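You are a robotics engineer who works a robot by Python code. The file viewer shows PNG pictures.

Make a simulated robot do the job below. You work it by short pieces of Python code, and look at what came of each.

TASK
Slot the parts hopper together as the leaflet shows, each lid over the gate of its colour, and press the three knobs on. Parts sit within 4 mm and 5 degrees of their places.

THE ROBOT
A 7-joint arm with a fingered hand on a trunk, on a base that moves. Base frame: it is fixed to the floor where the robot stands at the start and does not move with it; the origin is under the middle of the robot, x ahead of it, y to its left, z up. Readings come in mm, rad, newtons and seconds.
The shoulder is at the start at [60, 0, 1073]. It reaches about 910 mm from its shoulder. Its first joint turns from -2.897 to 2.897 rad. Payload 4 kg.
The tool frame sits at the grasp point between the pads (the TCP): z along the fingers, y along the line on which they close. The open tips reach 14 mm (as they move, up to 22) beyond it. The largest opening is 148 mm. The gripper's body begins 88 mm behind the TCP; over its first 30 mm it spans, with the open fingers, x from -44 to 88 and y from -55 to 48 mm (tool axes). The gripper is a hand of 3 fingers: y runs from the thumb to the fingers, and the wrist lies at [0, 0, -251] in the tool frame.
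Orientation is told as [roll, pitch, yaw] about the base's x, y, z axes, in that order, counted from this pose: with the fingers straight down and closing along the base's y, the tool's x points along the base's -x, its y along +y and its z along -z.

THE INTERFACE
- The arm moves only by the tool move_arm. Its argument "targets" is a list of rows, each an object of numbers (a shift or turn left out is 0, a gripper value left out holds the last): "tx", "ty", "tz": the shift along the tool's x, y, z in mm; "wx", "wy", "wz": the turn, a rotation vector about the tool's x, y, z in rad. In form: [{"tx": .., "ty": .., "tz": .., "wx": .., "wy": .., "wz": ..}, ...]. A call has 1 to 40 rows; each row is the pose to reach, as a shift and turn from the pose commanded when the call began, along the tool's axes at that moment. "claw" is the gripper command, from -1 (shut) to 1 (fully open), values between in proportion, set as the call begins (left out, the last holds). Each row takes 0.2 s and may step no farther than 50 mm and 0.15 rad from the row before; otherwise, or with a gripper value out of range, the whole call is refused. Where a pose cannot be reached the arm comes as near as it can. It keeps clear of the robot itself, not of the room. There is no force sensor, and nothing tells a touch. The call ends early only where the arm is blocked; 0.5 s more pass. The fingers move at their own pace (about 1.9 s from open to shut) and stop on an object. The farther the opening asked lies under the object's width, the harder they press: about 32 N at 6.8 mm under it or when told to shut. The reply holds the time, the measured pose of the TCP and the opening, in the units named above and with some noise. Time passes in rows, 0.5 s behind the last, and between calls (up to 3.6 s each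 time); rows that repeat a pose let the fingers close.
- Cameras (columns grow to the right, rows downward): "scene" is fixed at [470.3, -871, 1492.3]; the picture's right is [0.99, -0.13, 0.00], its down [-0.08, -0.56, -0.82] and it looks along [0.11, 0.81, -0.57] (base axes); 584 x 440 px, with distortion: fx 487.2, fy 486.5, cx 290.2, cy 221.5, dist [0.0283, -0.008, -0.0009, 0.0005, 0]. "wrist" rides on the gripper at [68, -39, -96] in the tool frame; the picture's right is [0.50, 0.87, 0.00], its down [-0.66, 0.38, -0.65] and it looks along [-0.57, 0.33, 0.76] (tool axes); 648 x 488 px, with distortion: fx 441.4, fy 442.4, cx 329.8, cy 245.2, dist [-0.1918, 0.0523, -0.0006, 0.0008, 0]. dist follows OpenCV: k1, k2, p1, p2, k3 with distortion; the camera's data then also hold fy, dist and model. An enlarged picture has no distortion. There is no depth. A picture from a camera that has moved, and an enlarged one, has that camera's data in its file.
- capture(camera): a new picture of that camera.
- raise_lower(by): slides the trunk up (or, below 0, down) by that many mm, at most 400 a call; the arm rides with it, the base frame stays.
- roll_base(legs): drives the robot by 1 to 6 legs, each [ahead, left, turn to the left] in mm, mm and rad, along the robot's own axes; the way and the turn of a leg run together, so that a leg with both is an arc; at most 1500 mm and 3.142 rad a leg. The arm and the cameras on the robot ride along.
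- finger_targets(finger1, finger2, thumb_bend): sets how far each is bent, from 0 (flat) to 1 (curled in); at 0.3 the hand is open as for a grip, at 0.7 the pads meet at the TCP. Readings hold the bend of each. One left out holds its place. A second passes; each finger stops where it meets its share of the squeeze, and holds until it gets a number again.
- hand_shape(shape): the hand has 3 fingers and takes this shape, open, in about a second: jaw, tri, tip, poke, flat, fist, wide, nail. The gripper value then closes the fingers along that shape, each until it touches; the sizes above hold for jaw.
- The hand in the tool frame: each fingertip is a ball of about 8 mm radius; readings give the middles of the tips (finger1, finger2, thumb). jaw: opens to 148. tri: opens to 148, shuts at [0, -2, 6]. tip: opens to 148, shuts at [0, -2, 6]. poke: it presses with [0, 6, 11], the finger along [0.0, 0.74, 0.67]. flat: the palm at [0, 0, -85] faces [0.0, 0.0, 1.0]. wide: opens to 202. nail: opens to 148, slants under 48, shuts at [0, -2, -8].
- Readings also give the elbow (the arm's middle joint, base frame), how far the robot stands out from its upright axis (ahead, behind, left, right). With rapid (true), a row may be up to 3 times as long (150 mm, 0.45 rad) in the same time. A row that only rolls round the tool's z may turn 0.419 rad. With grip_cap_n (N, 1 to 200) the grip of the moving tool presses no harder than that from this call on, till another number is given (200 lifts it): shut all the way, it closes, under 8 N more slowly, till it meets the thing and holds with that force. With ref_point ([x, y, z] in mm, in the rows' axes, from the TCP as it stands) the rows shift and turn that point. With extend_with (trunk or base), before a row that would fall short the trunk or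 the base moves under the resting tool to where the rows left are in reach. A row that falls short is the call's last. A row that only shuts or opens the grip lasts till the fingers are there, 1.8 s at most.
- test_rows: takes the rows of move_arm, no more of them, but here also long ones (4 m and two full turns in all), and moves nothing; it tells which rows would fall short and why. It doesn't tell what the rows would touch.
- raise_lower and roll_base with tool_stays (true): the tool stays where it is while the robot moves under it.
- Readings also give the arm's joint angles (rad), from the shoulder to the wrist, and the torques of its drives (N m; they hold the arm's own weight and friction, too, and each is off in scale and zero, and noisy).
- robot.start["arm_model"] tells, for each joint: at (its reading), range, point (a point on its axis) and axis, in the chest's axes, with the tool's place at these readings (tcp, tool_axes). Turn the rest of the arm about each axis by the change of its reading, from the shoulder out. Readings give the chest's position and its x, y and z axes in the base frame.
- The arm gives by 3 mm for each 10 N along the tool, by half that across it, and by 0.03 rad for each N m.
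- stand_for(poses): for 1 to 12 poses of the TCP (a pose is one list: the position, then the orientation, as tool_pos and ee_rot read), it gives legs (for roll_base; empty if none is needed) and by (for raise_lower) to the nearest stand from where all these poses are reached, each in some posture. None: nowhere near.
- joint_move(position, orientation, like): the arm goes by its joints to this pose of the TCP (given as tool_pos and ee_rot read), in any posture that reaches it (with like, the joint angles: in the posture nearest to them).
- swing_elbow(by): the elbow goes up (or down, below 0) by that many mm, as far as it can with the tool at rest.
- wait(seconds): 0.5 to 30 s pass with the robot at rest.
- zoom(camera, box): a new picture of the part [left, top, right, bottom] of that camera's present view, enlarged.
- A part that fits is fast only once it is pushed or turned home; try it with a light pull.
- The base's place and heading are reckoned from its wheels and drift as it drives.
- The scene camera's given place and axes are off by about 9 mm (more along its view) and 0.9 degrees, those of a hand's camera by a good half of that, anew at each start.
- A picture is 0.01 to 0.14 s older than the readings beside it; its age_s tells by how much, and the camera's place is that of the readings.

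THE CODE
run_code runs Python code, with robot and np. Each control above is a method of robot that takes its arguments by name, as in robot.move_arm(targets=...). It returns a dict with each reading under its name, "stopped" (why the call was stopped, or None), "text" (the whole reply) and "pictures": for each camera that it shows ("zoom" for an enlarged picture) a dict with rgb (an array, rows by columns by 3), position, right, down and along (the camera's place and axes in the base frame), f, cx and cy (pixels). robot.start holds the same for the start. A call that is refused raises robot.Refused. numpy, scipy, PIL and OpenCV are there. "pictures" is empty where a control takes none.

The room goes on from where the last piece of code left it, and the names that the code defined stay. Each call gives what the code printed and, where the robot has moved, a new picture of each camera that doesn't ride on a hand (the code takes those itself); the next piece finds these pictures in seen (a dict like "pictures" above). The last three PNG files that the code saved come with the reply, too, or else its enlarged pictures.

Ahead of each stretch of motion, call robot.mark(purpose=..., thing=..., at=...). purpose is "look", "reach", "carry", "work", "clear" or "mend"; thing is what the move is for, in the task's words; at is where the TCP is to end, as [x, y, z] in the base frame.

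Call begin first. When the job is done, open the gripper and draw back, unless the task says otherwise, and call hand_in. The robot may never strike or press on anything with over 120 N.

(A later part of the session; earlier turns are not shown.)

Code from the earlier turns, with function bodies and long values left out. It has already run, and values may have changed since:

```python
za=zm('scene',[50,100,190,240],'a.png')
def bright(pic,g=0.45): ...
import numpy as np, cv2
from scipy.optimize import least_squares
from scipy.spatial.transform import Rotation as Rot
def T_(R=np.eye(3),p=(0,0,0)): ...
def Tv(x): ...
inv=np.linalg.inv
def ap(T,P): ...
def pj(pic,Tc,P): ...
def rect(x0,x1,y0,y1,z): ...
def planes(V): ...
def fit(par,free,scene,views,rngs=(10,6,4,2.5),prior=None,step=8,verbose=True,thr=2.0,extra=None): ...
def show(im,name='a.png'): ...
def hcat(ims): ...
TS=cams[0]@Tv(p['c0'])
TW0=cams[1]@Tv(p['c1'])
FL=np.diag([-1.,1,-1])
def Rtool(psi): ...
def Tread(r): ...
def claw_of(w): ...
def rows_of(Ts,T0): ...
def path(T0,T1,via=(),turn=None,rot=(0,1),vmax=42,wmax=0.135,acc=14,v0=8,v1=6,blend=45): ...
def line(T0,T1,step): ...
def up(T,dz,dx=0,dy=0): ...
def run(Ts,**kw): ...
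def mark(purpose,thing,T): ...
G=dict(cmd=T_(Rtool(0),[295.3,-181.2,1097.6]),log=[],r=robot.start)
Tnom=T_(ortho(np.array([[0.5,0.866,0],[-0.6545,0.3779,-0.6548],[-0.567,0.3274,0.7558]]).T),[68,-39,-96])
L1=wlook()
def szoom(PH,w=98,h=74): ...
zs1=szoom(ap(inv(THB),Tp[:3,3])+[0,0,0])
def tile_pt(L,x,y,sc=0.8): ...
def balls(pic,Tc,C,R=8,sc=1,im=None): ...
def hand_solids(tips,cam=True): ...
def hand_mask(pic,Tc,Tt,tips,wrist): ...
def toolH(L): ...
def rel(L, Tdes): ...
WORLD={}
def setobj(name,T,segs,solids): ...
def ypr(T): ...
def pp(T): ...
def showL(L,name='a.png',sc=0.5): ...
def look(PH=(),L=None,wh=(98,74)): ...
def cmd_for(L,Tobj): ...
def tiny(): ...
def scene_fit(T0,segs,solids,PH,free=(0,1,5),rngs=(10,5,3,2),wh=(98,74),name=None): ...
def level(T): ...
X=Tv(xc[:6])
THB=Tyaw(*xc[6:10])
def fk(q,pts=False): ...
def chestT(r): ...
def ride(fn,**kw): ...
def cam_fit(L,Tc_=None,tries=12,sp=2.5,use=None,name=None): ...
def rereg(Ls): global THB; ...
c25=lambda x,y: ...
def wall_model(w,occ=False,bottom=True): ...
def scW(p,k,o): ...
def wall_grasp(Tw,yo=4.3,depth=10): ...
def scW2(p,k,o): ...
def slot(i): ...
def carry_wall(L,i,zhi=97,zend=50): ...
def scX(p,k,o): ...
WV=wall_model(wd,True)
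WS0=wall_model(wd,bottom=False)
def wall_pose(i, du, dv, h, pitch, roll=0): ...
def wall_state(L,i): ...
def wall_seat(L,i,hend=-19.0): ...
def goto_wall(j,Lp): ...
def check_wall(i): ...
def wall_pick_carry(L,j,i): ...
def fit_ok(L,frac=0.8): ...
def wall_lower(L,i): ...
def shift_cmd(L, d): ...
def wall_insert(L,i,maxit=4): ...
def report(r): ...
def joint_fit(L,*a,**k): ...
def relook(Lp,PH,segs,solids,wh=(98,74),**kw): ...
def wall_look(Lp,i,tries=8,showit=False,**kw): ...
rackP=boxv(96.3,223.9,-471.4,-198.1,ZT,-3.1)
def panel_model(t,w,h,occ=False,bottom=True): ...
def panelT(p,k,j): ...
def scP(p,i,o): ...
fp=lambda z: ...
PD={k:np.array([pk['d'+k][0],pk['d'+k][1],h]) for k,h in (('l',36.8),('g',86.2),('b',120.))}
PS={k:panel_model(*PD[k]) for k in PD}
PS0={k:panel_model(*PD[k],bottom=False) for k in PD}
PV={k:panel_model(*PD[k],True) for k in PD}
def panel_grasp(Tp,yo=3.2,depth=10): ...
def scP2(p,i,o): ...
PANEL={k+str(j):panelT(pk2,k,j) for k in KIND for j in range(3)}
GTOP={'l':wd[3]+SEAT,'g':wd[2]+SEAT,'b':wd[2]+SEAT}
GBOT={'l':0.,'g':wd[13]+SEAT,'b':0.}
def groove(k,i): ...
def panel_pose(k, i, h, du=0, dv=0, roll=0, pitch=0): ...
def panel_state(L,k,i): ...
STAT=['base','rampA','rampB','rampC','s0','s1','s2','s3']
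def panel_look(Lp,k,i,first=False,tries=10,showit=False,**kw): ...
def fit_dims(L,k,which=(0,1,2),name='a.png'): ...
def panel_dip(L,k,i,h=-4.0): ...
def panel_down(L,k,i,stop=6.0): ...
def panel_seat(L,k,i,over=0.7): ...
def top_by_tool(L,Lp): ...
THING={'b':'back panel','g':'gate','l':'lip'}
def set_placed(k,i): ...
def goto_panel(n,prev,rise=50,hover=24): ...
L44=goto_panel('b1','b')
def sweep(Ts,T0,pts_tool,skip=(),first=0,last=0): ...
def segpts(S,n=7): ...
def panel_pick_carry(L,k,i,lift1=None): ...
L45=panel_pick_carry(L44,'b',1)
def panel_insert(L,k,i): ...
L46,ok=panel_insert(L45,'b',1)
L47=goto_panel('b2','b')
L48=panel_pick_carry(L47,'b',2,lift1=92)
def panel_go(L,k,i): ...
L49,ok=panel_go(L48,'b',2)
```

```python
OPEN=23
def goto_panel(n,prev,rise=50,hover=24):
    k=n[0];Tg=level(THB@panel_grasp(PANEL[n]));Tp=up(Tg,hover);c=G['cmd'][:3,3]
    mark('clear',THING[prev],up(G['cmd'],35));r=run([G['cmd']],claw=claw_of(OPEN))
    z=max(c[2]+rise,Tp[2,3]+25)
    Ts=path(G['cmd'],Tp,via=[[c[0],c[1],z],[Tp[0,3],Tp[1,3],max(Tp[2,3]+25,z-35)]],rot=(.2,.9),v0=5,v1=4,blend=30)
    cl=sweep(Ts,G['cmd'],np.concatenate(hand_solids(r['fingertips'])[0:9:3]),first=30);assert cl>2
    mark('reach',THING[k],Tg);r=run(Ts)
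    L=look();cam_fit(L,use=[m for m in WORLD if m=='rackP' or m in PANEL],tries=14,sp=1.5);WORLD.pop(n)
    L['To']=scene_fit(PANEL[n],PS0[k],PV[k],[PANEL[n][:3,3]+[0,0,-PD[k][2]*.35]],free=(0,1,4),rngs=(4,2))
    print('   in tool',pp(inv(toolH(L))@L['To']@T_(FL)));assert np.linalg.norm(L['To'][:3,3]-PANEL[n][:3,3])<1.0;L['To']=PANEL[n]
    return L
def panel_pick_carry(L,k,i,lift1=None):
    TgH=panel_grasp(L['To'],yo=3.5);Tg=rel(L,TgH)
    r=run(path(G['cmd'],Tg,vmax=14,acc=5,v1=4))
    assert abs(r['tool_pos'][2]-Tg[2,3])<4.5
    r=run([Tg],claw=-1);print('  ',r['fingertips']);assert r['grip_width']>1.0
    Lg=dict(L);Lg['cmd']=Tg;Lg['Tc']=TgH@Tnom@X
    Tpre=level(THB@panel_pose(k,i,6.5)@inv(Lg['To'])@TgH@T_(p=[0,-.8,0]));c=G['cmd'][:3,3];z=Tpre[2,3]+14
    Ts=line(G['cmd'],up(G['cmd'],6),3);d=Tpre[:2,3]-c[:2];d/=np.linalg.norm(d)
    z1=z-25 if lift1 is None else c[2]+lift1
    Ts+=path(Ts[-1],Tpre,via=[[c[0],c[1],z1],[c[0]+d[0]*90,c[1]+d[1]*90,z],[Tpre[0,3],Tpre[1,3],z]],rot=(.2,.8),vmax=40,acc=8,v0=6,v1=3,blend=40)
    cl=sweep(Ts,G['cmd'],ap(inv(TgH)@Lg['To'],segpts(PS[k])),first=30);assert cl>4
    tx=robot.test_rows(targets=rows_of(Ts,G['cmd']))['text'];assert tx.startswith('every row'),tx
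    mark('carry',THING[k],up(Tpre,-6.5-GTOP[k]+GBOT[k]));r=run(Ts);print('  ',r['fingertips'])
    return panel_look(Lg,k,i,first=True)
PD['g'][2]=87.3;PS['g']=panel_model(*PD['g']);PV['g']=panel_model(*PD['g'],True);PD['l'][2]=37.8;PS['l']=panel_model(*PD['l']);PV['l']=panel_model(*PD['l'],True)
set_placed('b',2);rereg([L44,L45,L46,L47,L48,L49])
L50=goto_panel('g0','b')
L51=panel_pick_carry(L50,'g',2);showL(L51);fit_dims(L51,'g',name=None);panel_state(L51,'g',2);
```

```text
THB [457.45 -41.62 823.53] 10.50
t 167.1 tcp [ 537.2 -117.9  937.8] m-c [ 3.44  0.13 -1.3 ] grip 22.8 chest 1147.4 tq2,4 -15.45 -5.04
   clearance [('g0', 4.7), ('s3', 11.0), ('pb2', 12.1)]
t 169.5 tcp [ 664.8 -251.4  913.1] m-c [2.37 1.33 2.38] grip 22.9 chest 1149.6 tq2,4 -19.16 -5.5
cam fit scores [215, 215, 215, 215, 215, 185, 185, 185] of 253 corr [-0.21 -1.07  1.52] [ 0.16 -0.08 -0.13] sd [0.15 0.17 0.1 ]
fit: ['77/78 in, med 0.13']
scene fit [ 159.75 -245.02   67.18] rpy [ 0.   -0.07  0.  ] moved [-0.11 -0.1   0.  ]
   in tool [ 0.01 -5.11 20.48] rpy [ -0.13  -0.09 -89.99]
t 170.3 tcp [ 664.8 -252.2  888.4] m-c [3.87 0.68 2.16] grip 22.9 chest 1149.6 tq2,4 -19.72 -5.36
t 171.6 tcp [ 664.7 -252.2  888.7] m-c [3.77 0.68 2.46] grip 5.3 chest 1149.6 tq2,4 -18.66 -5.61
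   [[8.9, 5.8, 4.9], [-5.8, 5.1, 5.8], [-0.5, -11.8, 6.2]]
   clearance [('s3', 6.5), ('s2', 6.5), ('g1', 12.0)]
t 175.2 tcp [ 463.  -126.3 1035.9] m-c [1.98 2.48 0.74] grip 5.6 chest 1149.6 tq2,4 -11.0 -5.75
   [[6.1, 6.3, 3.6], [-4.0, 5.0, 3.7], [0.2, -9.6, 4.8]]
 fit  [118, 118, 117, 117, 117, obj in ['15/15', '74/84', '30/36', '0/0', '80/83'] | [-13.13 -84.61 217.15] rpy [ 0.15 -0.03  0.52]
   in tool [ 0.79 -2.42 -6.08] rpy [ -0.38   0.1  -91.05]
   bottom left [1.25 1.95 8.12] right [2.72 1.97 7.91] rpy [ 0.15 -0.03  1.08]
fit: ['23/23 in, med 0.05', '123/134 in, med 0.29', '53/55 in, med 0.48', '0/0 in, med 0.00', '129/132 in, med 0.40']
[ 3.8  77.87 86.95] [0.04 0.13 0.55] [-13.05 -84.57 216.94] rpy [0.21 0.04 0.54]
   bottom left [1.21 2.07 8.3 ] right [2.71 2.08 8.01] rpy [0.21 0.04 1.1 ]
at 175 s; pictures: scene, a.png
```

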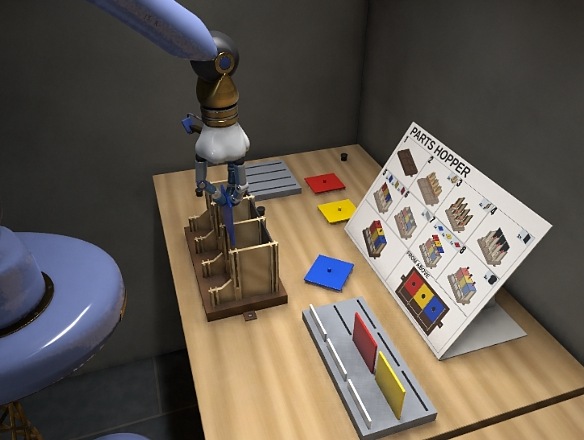

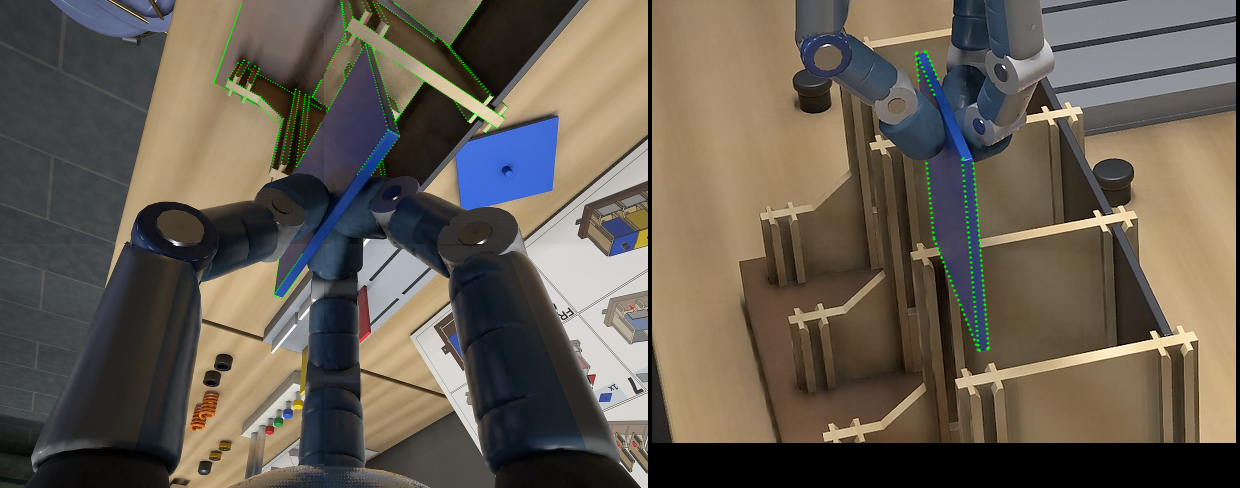

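```python
def walls_check(L=None,update=True):
    z=szoom([0,0,70],150,112)
    Tt=inv(THB)@Tread(G['r']);hand_mask(z,TS,Tt,G['r']['fingertips'],False)
    T0={i:WORLD['s%d'%i]['T'] for i in range(4)};OO=sum([WORLD[n]['O'] for n in WORLD if n[0]!='s'],[])
    if L is not None and 'solids' in L: OO=OO+[planes(ap(L['To'],v)) for v in L['solids']]
    views=[z]+(L['tiles'] if L is not None else [])
    Tc=L['Tc'].copy() if L is not None else None;SSb=np.concatenate([WORLD[n]['S'] for n in ('base','rampA','rampB','rampC')])
    def sc(p,k,o):
        Ts=[T0[i]@Tv(p['w%d'%i]) for i in range(4)]
        return (TS if k==0 else Tc@Tv(p['c'])),np.concatenate([ap(T,WS0) for T in Ts]+([SSb] if k else [])),(OO+[planes(ap(T,v)) for T in Ts for v in WV] if o else None)
    p=fit({'c':np.zeros(6),**{'w%d'%i:np.zeros(6) for i in range(4)}},[('w%d'%i,[0,1,3]) for i in range(4)]+(['c'] if L is not None else []),sc,views,rngs=(4,2.5,1.5),step=6,prior={'c':(0,np.r_[.5,.5,.5,.002,.002,.002]),**{'w%d'%i:(0,np.r_[.3,.2,1,.01,1,1]) for i in range(4)}})
    for i in range(4):
        T=T0[i]@Tv(p['w%d'%i]);print('   wall',i,(inv(slot(i))@T)[:2,3],'lean %.2f'%ypr(T)[0])
        if update: setobj('s%d'%i,T,WS0,WV)
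L51['solids']=PV['g'];walls_check(L51,update=False)
L52,ok=panel_go(L51,'g',2);show(L52['full']['rgb'],'a.png')
```

```text
fit: ['901/959 in, med 0.10', '289/310 in, med 0.13', '357/390 in, med 0.14', '0/0 in, med 0.00', '0/0 in, med 0.00']
   wall 0 [0.   0.19] lean -0.00
   wall 1 [-0.33  0.13] lean -0.02
   wall 2 [ 0.2  -0.09] lean 0.09
   wall 3 [-0.5  -0.09] lean 0.62
   bottom left [1.21 2.07 8.3 ] right [2.71 2.08 8.01] rpy [0.21 0.04 1.1 ]
t 176.1 tcp [ 461.7 -128.2 1030.5] m-c [2.38 2.71 0.49] grip 5.6 chest 1149.6 tq2,4 -10.85 -5.57
 fit  [120, 120, 119, 119, 118, obj in ['15/15', '72/84', '34/35', '0/0', '79/82'] | [-15.   -86.35 212.13] rpy [-0.33  0.21 -0.82]
   in tool [ 1.02 -2.3  -5.78] rpy [ -0.19   0.19 -91.02]
   bottom left [-0.07 -0.53  3.12] right [-0.42 -0.53  3.57] rpy [-0.33  0.21 -0.26]
t 177.0 tcp [ 461.8 -128.2 1023.5] m-c [2.55 2.6  0.83] grip 5.6 chest 1149.6 tq2,4 -11.23 -5.34
 fit  [115, 114, 114, 112, 111, obj in ['15/15', '71/84', '34/35', '0/0', '77/79'] | [-15.06 -86.33 204.54] rpy [ 0.15 -0.2  -0.39]
   in tool [ 0.8  -2.31 -5.77] rpy [ -0.48   0.17 -91.12]
   bottom left [ 0.21  0.21 -4.14] right [ 0.44  0.21 -4.35] rpy [ 0.15 -0.2   0.17]
   bottom left [ 0.21  0.21 -4.14] right [ 0.44  0.21 -4.35] rpy [ 0.15 -0.2   0.17]
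t 179.2 tcp [ 462.6 -128.8  939.5] m-c [3.69 1.41 0.6 ] grip 5.7 chest 1149.7 tq2,4 -10.89 -4.03
cam fit scores [514, 514, 514, 514, 514, 514] of 603 corr [-1.19 -0.54 -0.07] [ 0.16 -0.    0.02] sd [0.06 0.05 0.05]
   top by the tool [-14.75 -86.09 121.51] rpy [ 0.25 -0.2  -0.39] seated would be 121.57250328811874
at 179 s; pictures: scene, a.png
```

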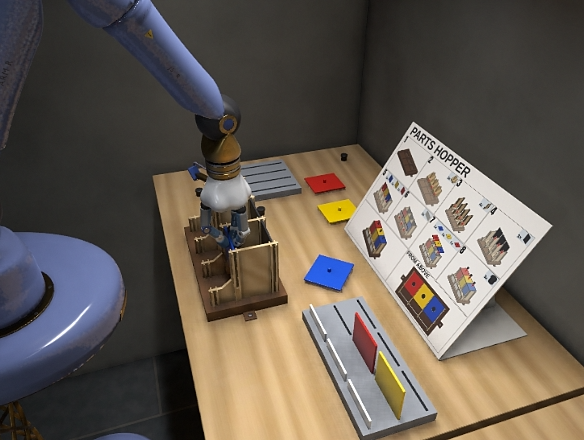

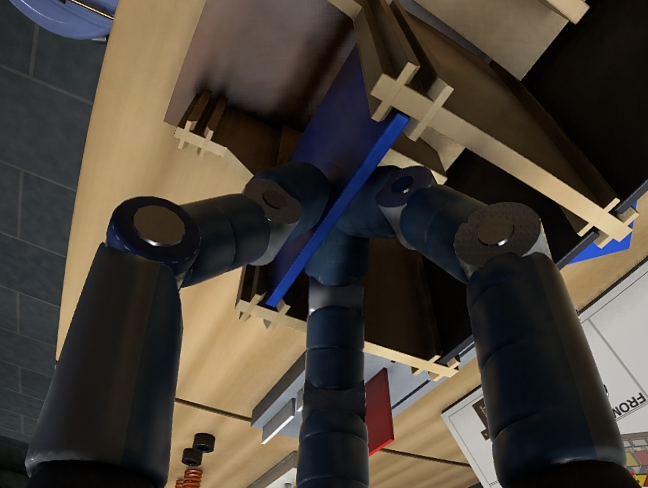

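```python
set_placed('g',2)
L53=goto_panel('g2','g');walls_check()
L54=panel_pick_carry(L53,'g',1);showL(L54)
```

```text
t 180.4 tcp [ 461.8 -127.5  938.4] m-c [ 2.89  2.71 -0.5 ] grip 22.7 chest 1149.6 tq2,4 -12.77 -4.33
   clearance [('g2', 4.8), ('pg2', 11.8), ('s3', 12.8)]
t 183.7 tcp [ 698.4 -428.9  913.7] m-c [3.38 1.02 2.99] grip 22.7 chest 1149.6 tq2,4 -19.86 -6.31
cam fit scores [224, 218, 218, 218, 218, 218, 197, 173] of 264 corr [-0.58 -0.86  2.92] [0.37 0.13 0.12] sd [0.16 0.24 0.13]
fit: ['80/82 in, med 0.19']
scene fit [ 159.71 -425.23   67.18] rpy [0.   0.06 0.  ] moved [ 0.1  -0.14  0.  ]
   in tool [ 0.34 -5.01 20.32] rpy [ -0.05   0.13 -90.36]
fit: ['1047/1114 in, med 0.12']
   wall 0 [0.03 0.19] lean 0.00
   wall 1 [-0.32  0.13] lean 0.01
   wall 2 [ 0.17 -0.07] lean 0.02
   wall 3 [-0.36  0.02] lean 0.15
t 184.8 tcp [ 695.  -427.9  889.7] m-c [1.66 1.83 3.31] grip 22.7 chest 1149.6 tq2,4 -20.98 -5.73
t 186.1 tcp [ 695.1 -428.   889.7] m-c [1.76 1.73 3.31] grip 3.2 chest 1149.6 tq2,4 -20.56 -6.11
   [[5.5, 4.6, 6.4], [-6.9, 4.7, 5.2], [0.2, -10.2, 6.1]]
   clearance [('s2', 6.5), ('s1', 6.5), ('pg2', 8.4)]
t 190.8 tcp [ 447.5  -40.1 1033.3] m-c [ 2.24  3.77 -1.52] grip 3.6 chest 1149.6 tq2,4 -12.71 -5.98
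   [[3.6, 6.0, 5.1], [-5.6, 5.2, 3.9], [0.5, -8.0, 4.6]]
 fit  [119, 119, 119, 119, 119, obj in ['14/14', '61/76', '27/35', '0/0', '73/74'] | [-12.6    0.61 213.5 ] rpy [ 0.13 -0.05 -1.39]
   in tool [-1.1  -1.5  -3.69] rpy [ -0.66   0.16 -88.45]
   bottom left [3.77 0.77 4.8 ] right [1.41 0.81 4.63] rpy [ 0.13 -0.05 -1.74]
at 191 s; pictures: scene, a.png
```

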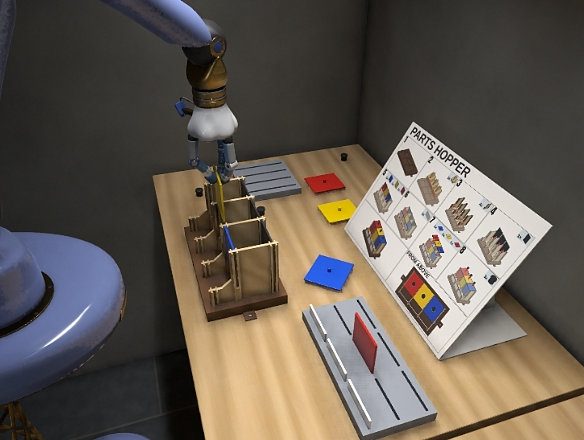

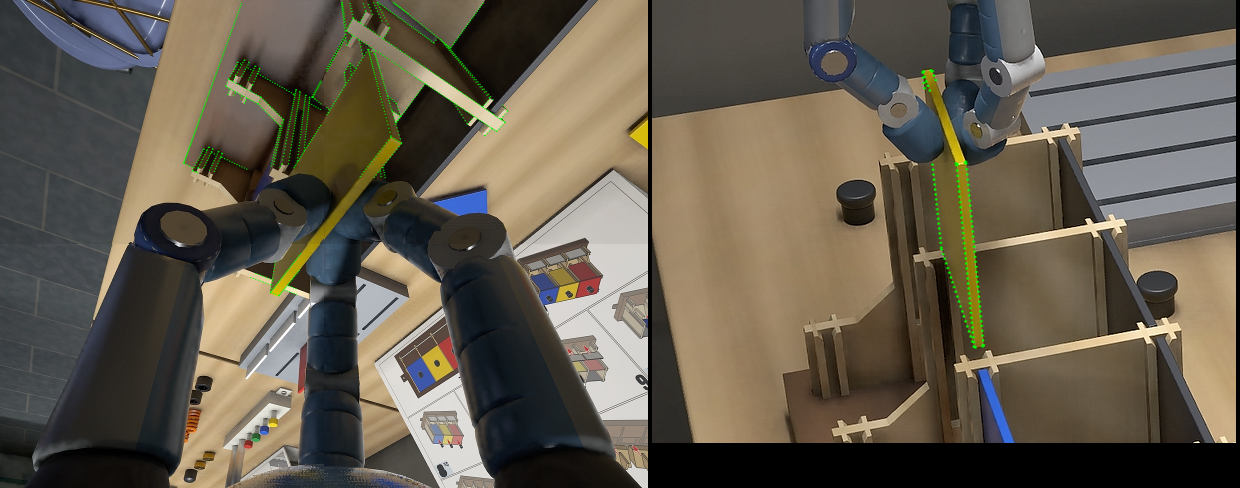

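```python
L55,ok=panel_go(L54,'g',1);assert ok
set_placed('g',1)
# bring my record of the commanded pose in line with the readings
off=np.mean([np.array(r_['tool_pos'])-c_[:3,3] for c_,r_ in G['log'][-30:]],0);print('offset',off)
G['cmd'][:3,3]+=off;LL=[L44,L45,L46,L47,L48,L49,L50,L51,L52,L53,L54,L55]
for L in LL: L['cmd']=up(L['cmd'],off[2],off[0],off[1])
rereg(LL)
L56=goto_panel('g1','g')
L57=panel_pick_carry(L56,'g',0);showL(L57)
```

```text
bottom left [3.77 0.77 4.8 ] right [1.41 0.81 4.63] rpy [ 0.13 -0.05 -1.74]
t 191.7 tcp [ 445.7  -42.8 1032.6] m-c [ 2.83  2.09 -0.5 ] grip 4.0 chest 1149.6 tq2,4 -11.76 -5.9
 fit  [116, 116, 115, 115, 115, obj in ['14/14', '60/78', '27/35', '0/0', '73/73'] | [-14.7   -0.94 212.35] rpy [ 0.15 -0.07  0.47]
   in tool [-1.11 -1.5  -3.69] rpy [ -0.64   0.16 -88.43]
   bottom left [ 0.41 -0.71  3.67] right [ 0.57 -0.71  3.47] rpy [ 0.15 -0.07  0.12]
t 192.8 tcp [ 444.6  -41.2 1024.5] m-c [ 2.34  2.82 -1.03] grip 4.0 chest 1149.6 tq2,4 -12.74 -5.6
 fit  [116, 116, 115, 115, 115, obj in ['14/14', '61/77', '27/35', '0/0', '71/72'] | [-15.46   0.18 204.47] rpy [ 0.18 -0.05  0.45]
   in tool [-1.14 -1.46 -3.59] rpy [ -0.69   0.17 -88.42]
   bottom left [-0.36  0.46 -4.19] right [-0.23  0.46 -4.44] rpy [ 0.18 -0.05  0.09]
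   bottom left [-0.36  0.46 -4.19] right [-0.23  0.46 -4.44] rpy [ 0.18 -0.05  0.09]
t 195.3 tcp [444.9 -42.  941.1] m-c [ 2.76  1.88 -0.73] grip 4.0 chest 1149.6 tq2,4 -14.01 -4.4
cam fit scores [458, 458, 457, 457, 457, 198] of 603 corr [ 0.83 -0.49  1.02] [0.01 0.02 0.11] sd [0.06 0.06 0.04]
   top by the tool [-14.96  -0.15 120.64] rpy [-0.24  0.18  0.42] seated would be 121.57250328811874
offset [2.71 1.97 1.  ]
THB [458.54 -40.69 824.5 ] 10.50
t 196.5 tcp [445.3 -40.9 940. ] m-c [ 0.45  1.01 -2.84] grip 25.1 chest 1149.6 tq2,4 -14.01 -4.78
   clearance [('g1', 5.2), ('s3', 11.4), ('pb2', 13.3)]
t 199.8 tcp [ 680.4 -341.2  912. ] m-c [ 0.56 -1.07  0.32] grip 24.2 chest 1149.6 tq2,4 -18.94 -6.26
cam fit scores [158, 157, 157, 155, 155, 154, 150, 147] of 201 corr [-0.47  0.8   0.14] [ 0.4  -0.03 -0.19] sd [0.15 0.18 0.11]
fit: ['82/83 in, med 0.15']
scene fit [ 159.73 -334.9    67.18] rpy [ 0.   -0.18  0.  ] moved [-0.08 -0.14  0.  ]
   in tool [ 0.65 -3.31 20.84] rpy [ -0.31  -0.44 -89.8 ]
t 200.7 tcp [ 680.3 -339.1  888.5] m-c [0.31 0.19 1.63] grip 24.2 chest 1149.6 tq2,4 -20.26 -5.65
t 202.0 tcp [ 680.2 -339.2  888.8] m-c [0.21 0.09 1.93] grip 3.3 chest 1149.6 tq2,4 -19.67 -6.2
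   [[6.0, 4.2, 5.2], [-3.4, 3.5, 4.7], [0.5, -9.7, 5.3]]
   clearance [('s1', 6.5), ('s0', 6.5), ('pg1', 8.3)]
t 206.7 tcp [ 431.    41.8 1034.6] m-c [ 0.43  0.03 -1.18] grip 3.7 chest 1149.6 tq2,4 -14.41 -5.66
   [[5.6, 4.5, 3.9], [-3.4, 3.5, 4.7], [0.3, -9.1, 4.8]]
 fit  [116, 114, 114, 114, 112, obj in ['15/16', '70/81', '32/33', '0/0', '66/68'] | [-15.46  86.16 214.55] rpy [ 0.04 -0.    0.78]
   in tool [ 0.03 -2.73 -5.09] rpy [ -0.43   0.44 -91.18]
   bottom left [-0.99  0.03  5.8 ] right [0.42 0.04 5.74] rpy [ 0.04 -0.    1.03]
at 207 s; pictures: scene, a.png
```

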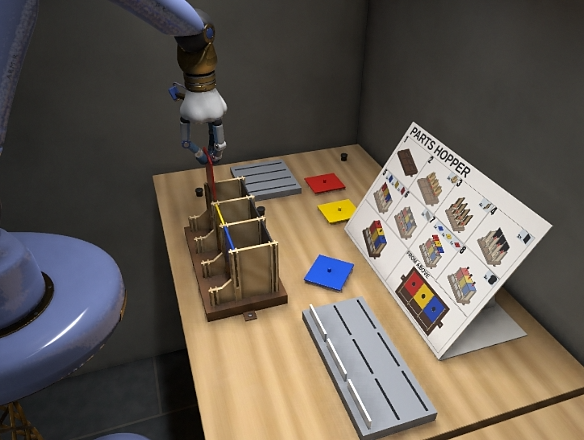

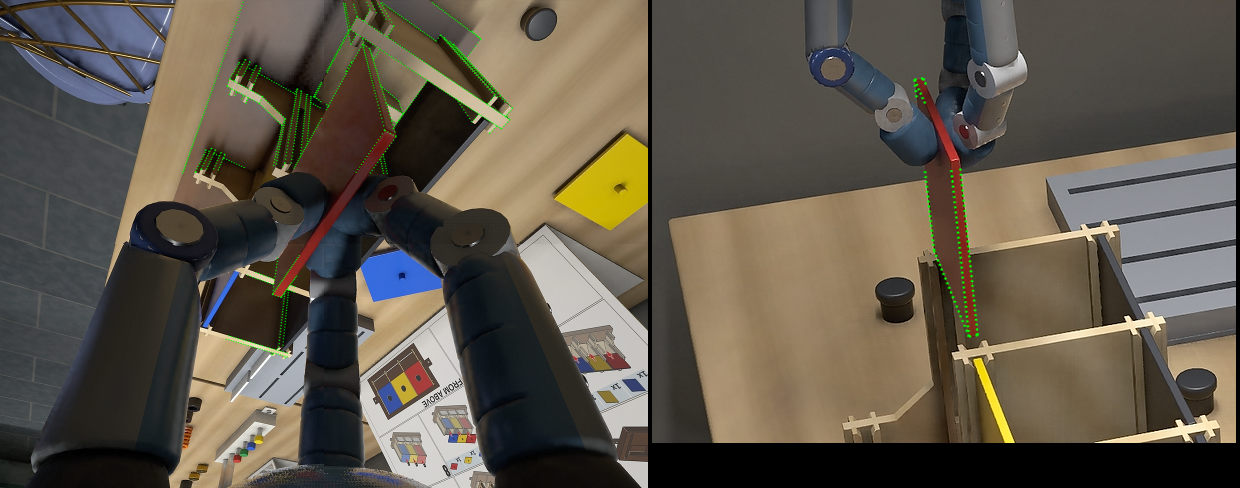

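```python
Tt57=toolH(L57);zh=szoom(ap(Tt57,[0,0,-40]),98,74);TSt=inv(Tt57)@TS;TWt=Tnom@X
for n,a,b in [('knuckle',(179,67),(174,229)),('distal',(242,114),(281,208))]:
    t,uv=tile_pt(L57,*b,sc=.5)
    s=least_squares(lambda x:np.r_[pj(L57['sz'][0],TSt,[-x[0],x[1],x[2]])-a,(pj(t,TWt,x)-uv)/4],[10,-40,-30]);print('thumb',n,s.x,s.fun)
im=cv2.resize(bright(zh,.7)['rgb'],None,fx=2,fy=2,interpolation=cv2.INTER_CUBIC)
for y in range(-60,61,10):
    for z in range(-110,21,10):
        q=(pj(zh,TSt,[0,y,z])+.5)*2-.5;cv2.circle(im,(int(q[0]),int(q[1])),2 if (y and z) else 3,(0,255,0) if (y and z) else (255,0,0),-1)
show(im[:,250:950],'b.png')
L58,ok=panel_go(L57,'g',0);show(L58['full']['rgb'],'a.png')
```

```text
thumb knuckle [  7.09 -44.17 -38.51] [-0.75 -0.08  0.77  0.08]
thumb distal [  6.09 -20.6  -12.58] [ 0.27 -0.11 -0.35 -0.22]
   bottom left [-0.99  0.03  5.8 ] right [0.42 0.04 5.74] rpy [ 0.04 -0.    1.03]
t 208.1 tcp [ 430.    42.9 1022.7] m-c [-0.77  1.05 -3.31] grip 3.7 chest 1149.6 tq2,4 -14.61 -5.97
 fit  [111, 110, 104, 102, 100, obj in ['16/16', '66/78', '31/33', '0/0', '65/67'] | [-15.14  86.86 203.85] rpy [ 0.08 -0.   -0.09]
   in tool [ 0.03 -2.72 -5.05] rpy [ -0.43   0.42 -91.16]
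   bottom left [-0.08  0.79 -4.88] right [ 0.14  0.79 -4.99] rpy [ 0.08 -0.    0.16]
   bottom left [-0.08  0.79 -4.88] right [ 0.14  0.79 -4.99] rpy [ 0.08 -0.    0.16]
t 210.3 tcp [430.9  40.9 941.6] m-c [ 0.73 -0.59 -1.33] grip 3.7 chest 1149.6 tq2,4 -15.66 -4.79
cam fit scores [528, 526, 524, 523, 242, 160] of 643 corr [ 1.17  2.35 -0.2 ] [ 0.22 -0.13  0.01] sd [0.07 0.06 0.04]
   top by the tool [-15.59  85.9  121.49] rpy [ 0.06  0.14 -0.12] seated would be 121.57250328811874
at 210 s; pictures: scene, b.png, a.png
```

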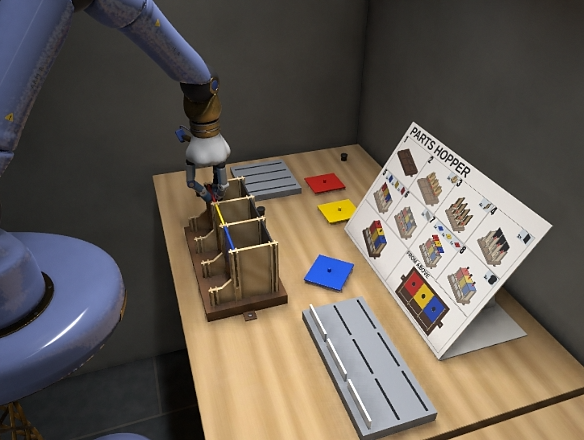

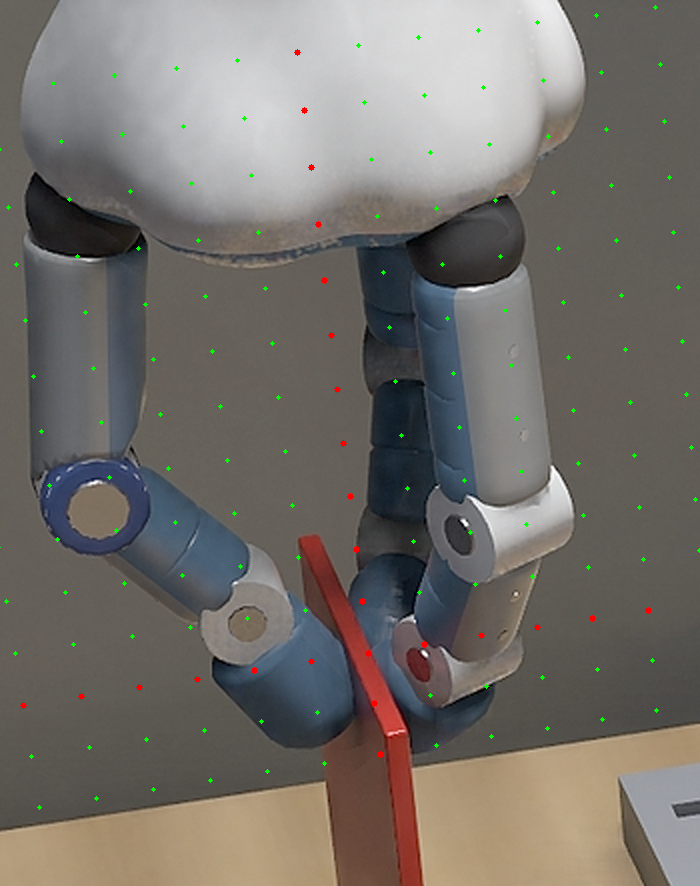

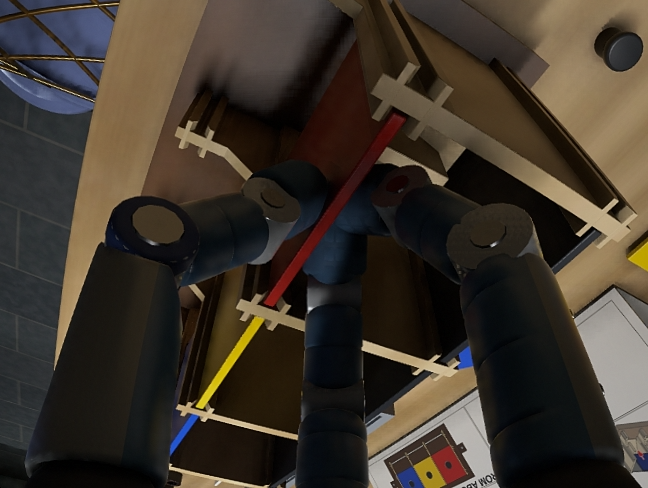

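```python
def hand_spheres(rt=(9,9,9)):
    C=[];R=[]
    for r_,az in zip(rt,np.radians([30,150,270])):
        e=np.array([np.cos(az),np.sin(az),0]);z=np.array([0,0,1.])
        J=[(e*r_+z*5.5,9.7),(e*(r_+11.5-.3*(r_-9))-z*12.6,9.),(e*(44.2+.4*(r_-9))-z*38.5,10.),(e*42-z*88,11.)]
        for (a,ra),(b,rb) in zip(J[:-1],J[1:]):
            for t in np.linspace(0,1,6): C.append(a+(b-a)*t);R.append(ra+(rb-ra)*t)
        C.append(e*42-z*103);R.append(15)
    for az in np.radians(np.arange(0,360,15)):
        for r_,z in ((20,-85),(35,-86),(48,-88),(50,-120)): C.append([r_*np.cos(az),r_*np.sin(az),z]);R.append(0)
    C.append([76,-44,-110]);R.append(24)
    return np.array(C,float),np.array(R,float)
def hsweep(Ts,T0,rt=(9,9,9),skip=(),first=0,last=0,TH=None):
    TH=THB if TH is None else TH
    C,R=hand_spheres(rt);full=[];prev=T0
    for T in Ts: full+=line(prev,T,5);prev=T
    P=np.array([ap(inv(TH)@T,C) for T in full]);d0=np.linalg.norm(P[:,0]-P[0,0],axis=1);d1=np.linalg.norm(P[:,0]-P[-1,0],axis=1)
    P=P[(d0>=first)&(d1>=last)];out={}
    for n,o in WORLD.items():
        if n in skip or not o['O']: continue
        out[n]=min((np.where((D:=P@E[:,:3].T+E[:,3]).max(-1)>0,np.sqrt((np.maximum(D,0)**2).sum(-1)) if len(E)==6 else D.max(-1),D.max(-1))-R).min() for E in o['O'])
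    s=sorted(out.items(),key=lambda a:a[1])[:3];print('   hand clearance',[(n,round(float(v),1)) for n,v in s]);return s[0][1]
def lip_grasp(Tp,tilt=7.0,depth=6.2,yo=3.4):
    return Tp@T_(p=[0,0,-depth])@T_(Rot.from_rotvec([0,-np.radians(tilt),0]).as_matrix())@T_(Rtool(-np.pi/2))@T_(p=[0,yo,-5.5])
set_placed('g',0)
for tilt in (0,5,7,9):
    T=THB@lip_grasp(panel_pose('l',1,-GTOP['l']),tilt,7.4,2.4);print(tilt,(inv(THB)@T)[:3,2],T[:3,3]);hsweep([T],up(T,45));hsweep([T],up(T,45),rt=(18,18,18))
T=THB@lip_grasp(PANEL['l0']);hsweep([T],up(T,20),rt=(19.5,)*3)
tiny()
```

```text
0 [ 0.  0. -1.] [401.83 -51.17 860.4 ]
   hand clearance [('s1', 0.7), ('s2', 0.8), ('pg1', 2.3)]
   hand clearance [('s2', -1.2), ('s1', -1.2), ('pg1', 2.3)]
5 [ 0.09  0.   -1.  ] [401.35 -51.26 860.58]
   hand clearance [('s1', 4.6), ('s2', 4.7), ('pg1', 6.4)]
   hand clearance [('s2', 2.7), ('s1', 2.7), ('pg1', 6.4)]
7 [ 0.12  0.   -0.99] [401.15 -51.3  860.65]
   hand clearance [('s1', 6.2), ('s2', 6.3), ('pg1', 9.0)]
   hand clearance [('s2', 3.5), ('s1', 3.5), ('pg1', 9.0)]
9 [ 0.16  0.   -0.99] [400.95 -51.33 860.7 ]
   hand clearance [('s1', 7.9), ('s2', 7.9), ('pg1', 12.0)]
   hand clearance [('s2', 3.9), ('s1', 4.0), ('pg1', 12.0)]
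   hand clearance [('l0', 1.4), ('rackP', 3.1), ('s3', 7.7)]
at 210 s; pictures: none, as the robot has not moved
```

```python
def lip_look(n):
    L=look();cam_fit(L,use=[m for m in WORLD if m=='rackP' or m in PANEL],tries=14,sp=1.5,name='a.png');WORLD.pop(n)
    T=scene_fit(PANEL[n],PS0['l'],PV['l'],[PANEL[n][:3,3]+[0,0,-10]],free=(0,1),rngs=(4,2))
    assert np.linalg.norm(T[:3,3]-PANEL[n][:3,3])<1.0;L['To']=PANEL[n];print('   in tool',pp(inv(toolH(L))@L['To']@T_(FL)));return L
# the empty slots of the rack are good references too
sl=np.concatenate([rect(u-2.35,u+2.35,v-39.6,v+39.6,-3.1) for u in (159.75,209.8) for v in (-244.9,-334.95,-425.0)])
setobj('rackP',np.eye(4),np.concatenate([rect(96.3,223.9,-471.4,-198.1,-3.1),sl]),[rackP])
Tg=THB@lip_grasp(PANEL['l0']);Tp=up(Tg,24);c=G['cmd'][:3,3]
mark('clear','gate',up(G['cmd'],35));r=run([G['cmd']],claw=claw_of(OPEN))
Ts=path(G['cmd'],Tp,via=[c+[0,0,50],[575,-205,985],Tp[:3,3]+[0,0,40]],rot=(.15,.85),v0=5,v1=4,blend=35)
assert hsweep(Ts,G['cmd'],rt=(20,)*3,first=30)>8
mark('reach','lip',Tg);r=run(Ts)
L59=lip_look('l0');walls_check()
```

```text
t 211.8 tcp [430.7  41.3 940. ] m-c [ 0.53 -0.19 -2.93] grip 22.5 chest 1149.6 tq2,4 -14.86 -5.08
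   hand clearance [('s3', 7.6), ('l0', 11.8), ('s0', 15.8)]
Traceback (most recent call last):
  File "code85", line 11, in <module>
    assert hsweep(Ts,G['cmd'],rt=(20,)*3,first=30)>8
           ^^^^^^^^^^^^^^^^^^^^^^^^^^^^^^^^^^^^^^^^^
AssertionError
at 212 s; pictures: scene
```

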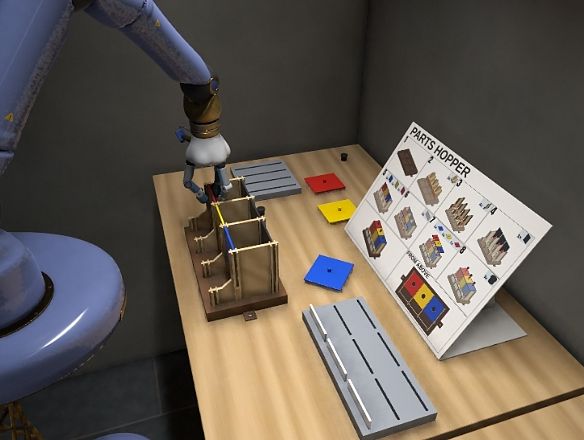

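```python
Tt=inv(THB)@Tread(G['r']);zc2=szoom(ap(Tt,[60,-35,-110]),70,53)
Tt1=toolH(L1)
show(hcat([balls(zc2,TS,[ap(Tt,[76,-44,-110])],R=24),balls(zs1,TS,[ap(Tt1,[76,-44,-110])],R=24)[:300,:350],balls(za,TS,[ap(TW0@inv(Tnom@X),[76,-44,-110])],R=24)[:250,:200]]),'a.png')
```

```text
at 212 s; pictures: a.png
```

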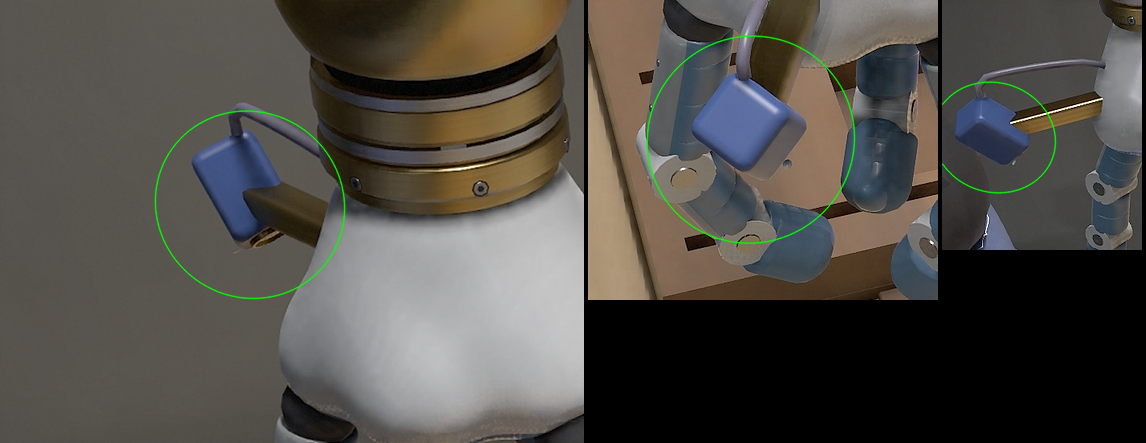

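```python
_hs=hand_spheres
def hand_spheres(rt=(9,9,9)):
    C,R=_hs(rt);C[-1]=[77,-45,-112];R[-1]=18;return C,R
assert hsweep(Ts,G['cmd'],rt=(20,)*3,first=30)>8
mark('reach','lip',Tg);r=run(Ts)
L59=lip_look('l0');walls_check()
```

```text
hand clearance [('l0', 11.8), ('s3', 12.6), ('s0', 15.8)]
t 215.0 tcp [ 613.6 -262.3  864.8] m-c [-0.36 -1.28 -0.94] grip 22.5 chest 1149.6 tq2,4 -17.28 -4.42
cam fit scores [206, 206, 205, 205, 205, 204, 204, 204] of 245 corr [-0.52 -0.04  2.02] [ 0.32 -0.08 -0.17] sd [0.14 0.24 0.16]
fit: ['47/55 in, med 0.11']
scene fit [ 109.93 -245.27   17.58] rpy [0.   0.18 0.  ] moved [-0.03 -0.31  0.  ]
   in tool [ 2.01 -5.86 21.94] rpy [ -0.18   6.82 -89.96]
fit: ['898/1019 in, med 0.13']
   wall 0 [-0.44  0.25] lean 0.09
   wall 1 [-0.48  0.17] lean 0.01
   wall 2 [-0.03 -0.05] lean 0.01
   wall 3 [-0.34  0.08] lean 0.16
at 215 s; pictures: scene, a.png
```

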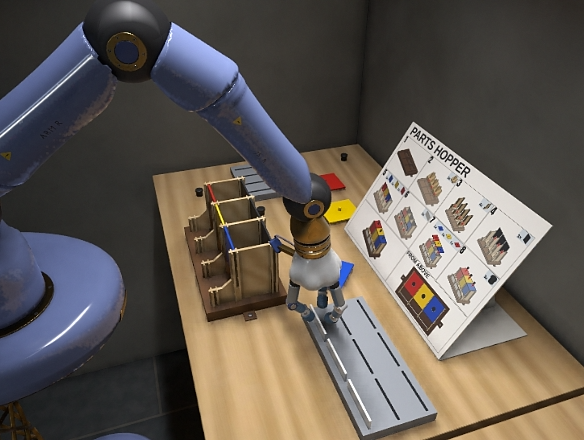

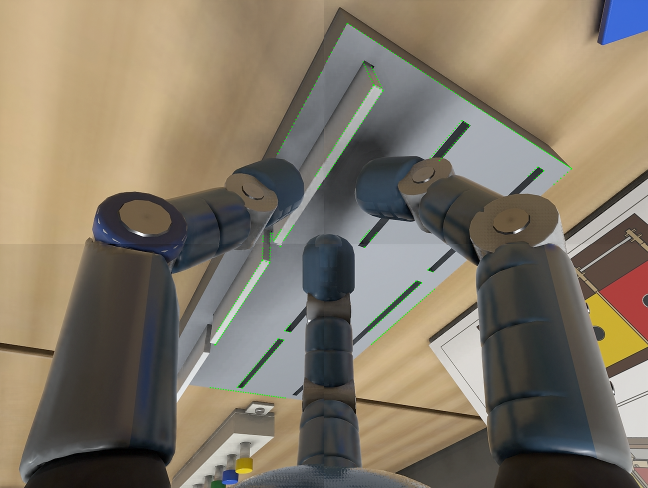

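```python
def lip_pick(L):
    TgH=lip_grasp(L['To']);Tg=rel(L,TgH)
    r=run(path(G['cmd'],Tg,via=[Tg[:3,3]+[0,0,16]],rot=(0,.5),vmax=12,acc=4,v0=5,v1=3,blend=6),claw=claw_of(26.5))
    assert abs(r['tool_pos'][2]-Tg[2,3])<4.0
    r=run([Tg],claw=-1);print('  ',r['fingertips']);assert r['grip_width']>1.0
    Lg=dict(L);Lg['cmd']=Tg;Lg['Tc']=TgH@Tnom@X;return Lg
def lip_carry(Lg,i):
    TgH=toolH(Lg);Tpre=THB@panel_pose('l',i,7.5,du=-1)@inv(Lg['To'])@TgH;c=G['cmd'][:3,3];pH=ap(inv(THB),Tpre[:3,3]);z=pH[2]+14
    cH=ap(inv(THB),c);Ts=line(G['cmd'],up(G['cmd'],6),3)
    via=ap(THB,[[cH[0],cH[1],z-25],[-88,-205,z],[-88,pH[1]-15,z]])
    Ts+=path(Ts[-1],Tpre,via=via,rot=(.2,.8),vmax=38,acc=8,v0=6,v1=3,blend=48)
    assert sweep(Ts,G['cmd'],ap(inv(TgH)@Lg['To'],segpts(PS['l'])),first=30)>4
    assert hsweep(Ts,G['cmd'],last=30)>10
    tx=robot.test_rows(targets=rows_of(Ts,G['cmd']))['text'];assert tx.startswith('every row'),tx
    mark('carry','lip',up(Tpre,-7.5-GTOP['l']));r=run(Ts);print('  ',r['fingertips'])
    L=look([pH+[0,0,-25]]);T0=inv(THB)@L['Tr']@X@inv(Lg['Tc'])@Lg['To']
    joint_fit(L,up(T0,1.0),PS['l'],PV['l'],use=STAT,spread=(1,1,1,.015,.05,.015),tries=30,showit=True);print('   in tool',pp(inv(toolH(L))@L['To']@T_(FL)));panel_state(L,'l',i)
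    return L
Lg=lip_pick(L59)
L60=lip_carry(Lg,0);fit_dims(L60,'l',name=None);panel_state(L60,'l',0);
```

```text
t 216.2 tcp [ 614.  -260.1  843.3] m-c [ 0.9  -0.96  0.36] grip 26.2 chest 1149.6 tq2,4 -17.32 -4.34
t 217.5 tcp [ 613.9 -260.1  843.5] m-c [ 0.8  -0.96  0.56] grip 1.8 chest 1149.6 tq2,4 -16.99 -4.39
   [[6.7, 5.2, 7.1], [-6.6, 4.5, 7.2], [-0.2, -13.1, 6.5]]
   clearance [('s1', 7.5), ('s0', 7.5), ('l1', 15.0)]
   hand clearance [('rackP', 8.3), ('s3', 10.7), ('pb2', 23.5)]
Traceback (most recent call last):
  File "code88", line 20, in <module>
    L60=lip_carry(Lg,0);fit_dims(L60,'l',name=None);panel_state(L60,'l',0);
  File "code88", line 13, in lip_carry
    assert hsweep(Ts,G['cmd'],last=30)>10
           ^^^^^^^^^^^^^^^^^^^^^^^^^^^^^^
AssertionError
at 218 s; pictures: scene
```

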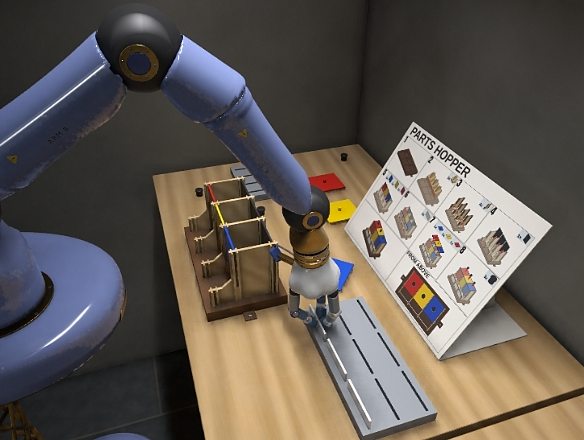

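```python
_hsw=hsweep
def lip_carry(Lg,i):
    TgH=toolH(Lg);Tpre=THB@panel_pose('l',i,7.5,du=-1)@inv(Lg['To'])@TgH;c=G['cmd'][:3,3];pH=ap(inv(THB),Tpre[:3,3]);z=pH[2]+14
    cH=ap(inv(THB),c);Ts=line(G['cmd'],up(G['cmd'],6),3)
    via=ap(THB,[[cH[0],cH[1],z-25],[-88,-212,z],[-88,pH[1]-15,z]])
    Ts+=path(Ts[-1],Tpre,via=via,rot=(.2,.8),vmax=38,acc=8,v0=6,v1=3,blend=48)
    assert sweep(Ts,G['cmd'],ap(inv(TgH)@Lg['To'],segpts(PS['l'])),first=30)>4
    assert hsweep(Ts,G['cmd'],last=30,skip=['rackP'])>9
    tx=robot.test_rows(targets=rows_of(Ts,G['cmd']))['text'];assert tx.startswith('every row'),tx
    mark('carry','lip',up(Tpre,-7.5-GTOP['l']));r=run(Ts);print('  ',r['fingertips'])
    L=look([pH+[0,0,-25]]);T0=inv(THB)@L['Tr']@X@inv(Lg['Tc'])@Lg['To']
    joint_fit(L,up(T0,1.0),PS['l'],PV['l'],use=STAT,spread=(1,1,1,.015,.05,.015),tries=30,showit=True);print('   in tool',pp(inv(toolH(L))@L['To']@T_(FL)));panel_state(L,'l',i)
    return L
L60=lip_carry(Lg,0)
```

```text
clearance [('s1', 7.5), ('s0', 7.5), ('l1', 14.3)]
   hand clearance [('s3', 10.7), ('pb2', 23.5), ('l1', 30.7)]
t 222.1 tcp [386.3  34.1 904.4] m-c [ 1.25  0.73 -2.86] grip 3.8 chest 1149.6 tq2,4 -14.24 -4.11
   [[5.3, 3.7, 5.2], [-4.2, 4.3, 4.9], [-0.4, -9.9, 4.5]]
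 fit  [87, 87, 87, 86, 86, 86,  obj in ['5/5', '54/64', '32/33', '0/0', '41/43'] | [-61.04  85.43  81.51] rpy [ 0.83 -2.98  0.59]
   in tool [-0.2  -2.5  -1.04] rpy [ -1.18   4.04 -90.53]
   bottom left [ 0.92 -0.22  6.54] right [ 1.84 -0.21  5.4 ] rpy [ 0.83 -2.98  0.62]
at 222 s; pictures: scene, a.png
```

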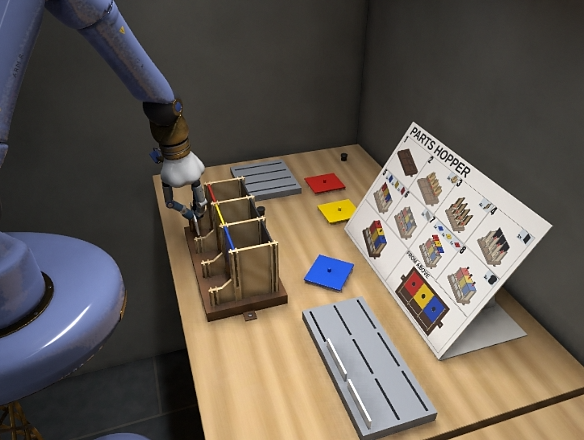

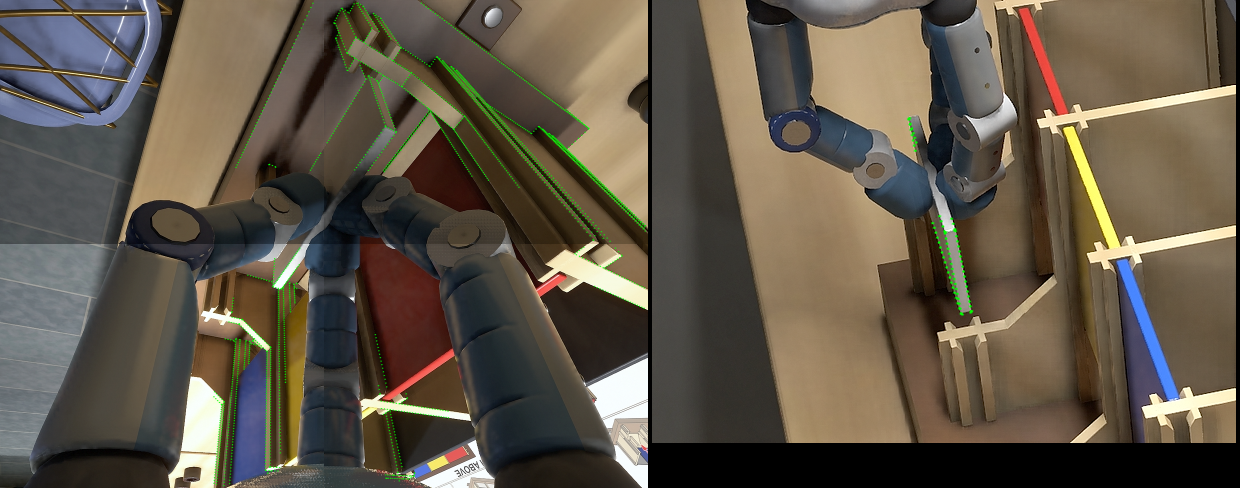

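```python
fit_dims(L60,'l',which=(1,2),name=None)
def lip_look2(L,i,show_=False):
    L2=relook(L,[(inv(THB)@G['cmd'])[:3,3]+[0,0,-25]],PS['l'],PV['l'],use=STAT,tries=8,spread=(.6,.6,.6,.008,.015,.008),showit=show_);panel_state(L2,'l',i);return L2
def lip_insert(L,i,pitch=-1.2):
    a,b=panel_state(L,'l',i)
    Tend=cmd_for(L,panel_pose('l',i,-GTOP['l']-0.6,du=0.35,pitch=pitch))
    assert hsweep([Tend],up(Tend,40),rt=(10,10,10))>3
    T=cmd_for(L,panel_pose('l',i,3.0,pitch=pitch));run(line(G['cmd'],T,1.7));L=lip_look2(L,i)
    a,b=panel_state(L,'l',i)
    T=shift_cmd(L,[-(a[0]+b[0])/2,-a[1]*.9,-4-(a[2]+b[2])/2]);assert abs(a[1])<1.6
    run(line(G['cmd'],T,2.5));L=lip_look2(L,i);a,b=panel_state(L,'l',i)
    if max(a[2],b[2])>-2.0: print('NOT IN');return L,False
    T=cmd_for(L,panel_pose('l',i,-GTOP['l']-0.6,du=0.35,pitch=pitch));mark('carry','lip',T)
    run(path(G['cmd'],T,vmax=12,acc=2.5,v0=4,v1=2))
    L2=lip_look2(L,i,True);Tt=top_by_tool(L2,L);print('   top by the tool',pp(Tt),'seated would be',PD['l'][2])
    print('   open:');hsweep([THB@toolH(L2)],up(THB@toolH(L2),20),rt=(16,16,16))
    return L2,abs(Tt[2,3]-PD['l'][2])<1.5
L61,ok=lip_insert(L60,0)
```

```text
fit: ['8/10 in, med 0.12', '87/102 in, med 0.22', '49/53 in, med 0.19', '0/0 in, med 0.00', '61/66 in, med 0.14']
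[ 3.8  78.36 37.23] [0.14 0.4 ] [-60.97  85.38  81.37] rpy [ 0.89 -2.71  0.63]
   bottom left [ 0.76 -0.25  7.  ] right [ 1.72 -0.23  5.78] rpy [ 0.89 -2.71  0.66]
   hand clearance [('s0', 4.4), ('s1', 5.5), ('pg0', 8.9)]
t 222.9 tcp [385.4  33.3 901. ] m-c [ 0.77 -0.83 -2.84] grip 3.8 chest 1149.6 tq2,4 -14.82 -4.12
 fit  [80, 79, 79, 79, 79, 79,  obj in ['4/4', '42/51', '31/32', '0/0', '41/43'] | [-60.82  86.15  77.29] rpy [ 0.18 -1.38 -0.18]
   in tool [-0.23 -2.47 -0.93] rpy [ -1.4    4.31 -90.62]
   bottom left [0.63 0.04 2.39] right [0.44 0.05 2.14] rpy [ 0.18 -1.38 -0.14]
   bottom left [0.63 0.04 2.39] right [0.44 0.05 2.14] rpy [ 0.18 -1.38 -0.14]
t 223.8 tcp [385.1  34.4 895.7] m-c [ 0.99  0.41 -1.87] grip 3.8 chest 1149.6 tq2,4 -14.26 -4.49
 fit  [79, 79, 79, 79, 79, 79,  obj in ['4/4', '50/58', '31/32', '0/0', '38/40'] | [-61.51  86.34  71.09] rpy [ 0.12 -1.36 -0.18]
   in tool [-0.23 -2.45 -0.94] rpy [ -1.32   4.32 -90.63]
   bottom left [-0.07  0.2  -3.84] right [-0.26  0.2  -4.01] rpy [ 0.12 -1.36 -0.14]
   bottom left [-0.07  0.2  -3.84] right [-0.26  0.2  -4.01] rpy [ 0.12 -1.36 -0.14]
t 225.3 tcp [387.3  34.5 861.1] m-c [ 2.7  0.4 -2. ] grip 3.8 chest 1149.7 tq2,4 -13.78 -3.13
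 fit  [51, 50, 50, 50, 49, 49,  obj in ['6/6', '30/34', '27/27', '0/0', '9/10'] | [-60.92  86.48  37.47] rpy [-0.47 -1.3  -0.28]
   in tool [ 0.06 -2.42 -1.26] rpy [ -0.73   4.36 -90.54]
   bottom left [  0.55  -0.05 -37.87] right [  0.2   -0.04 -37.22] rpy [-0.47 -1.3  -0.24]
   top by the tool [-60.93  86.19  37.16] rpy [ 0.11 -1.33 -0.19] seated would be 37.234744517277306
   open:
   hand clearance [('s0', 2.9), ('s1', 4.0), ('pg0', 7.5)]
at 225 s; pictures: scene, a.png
```

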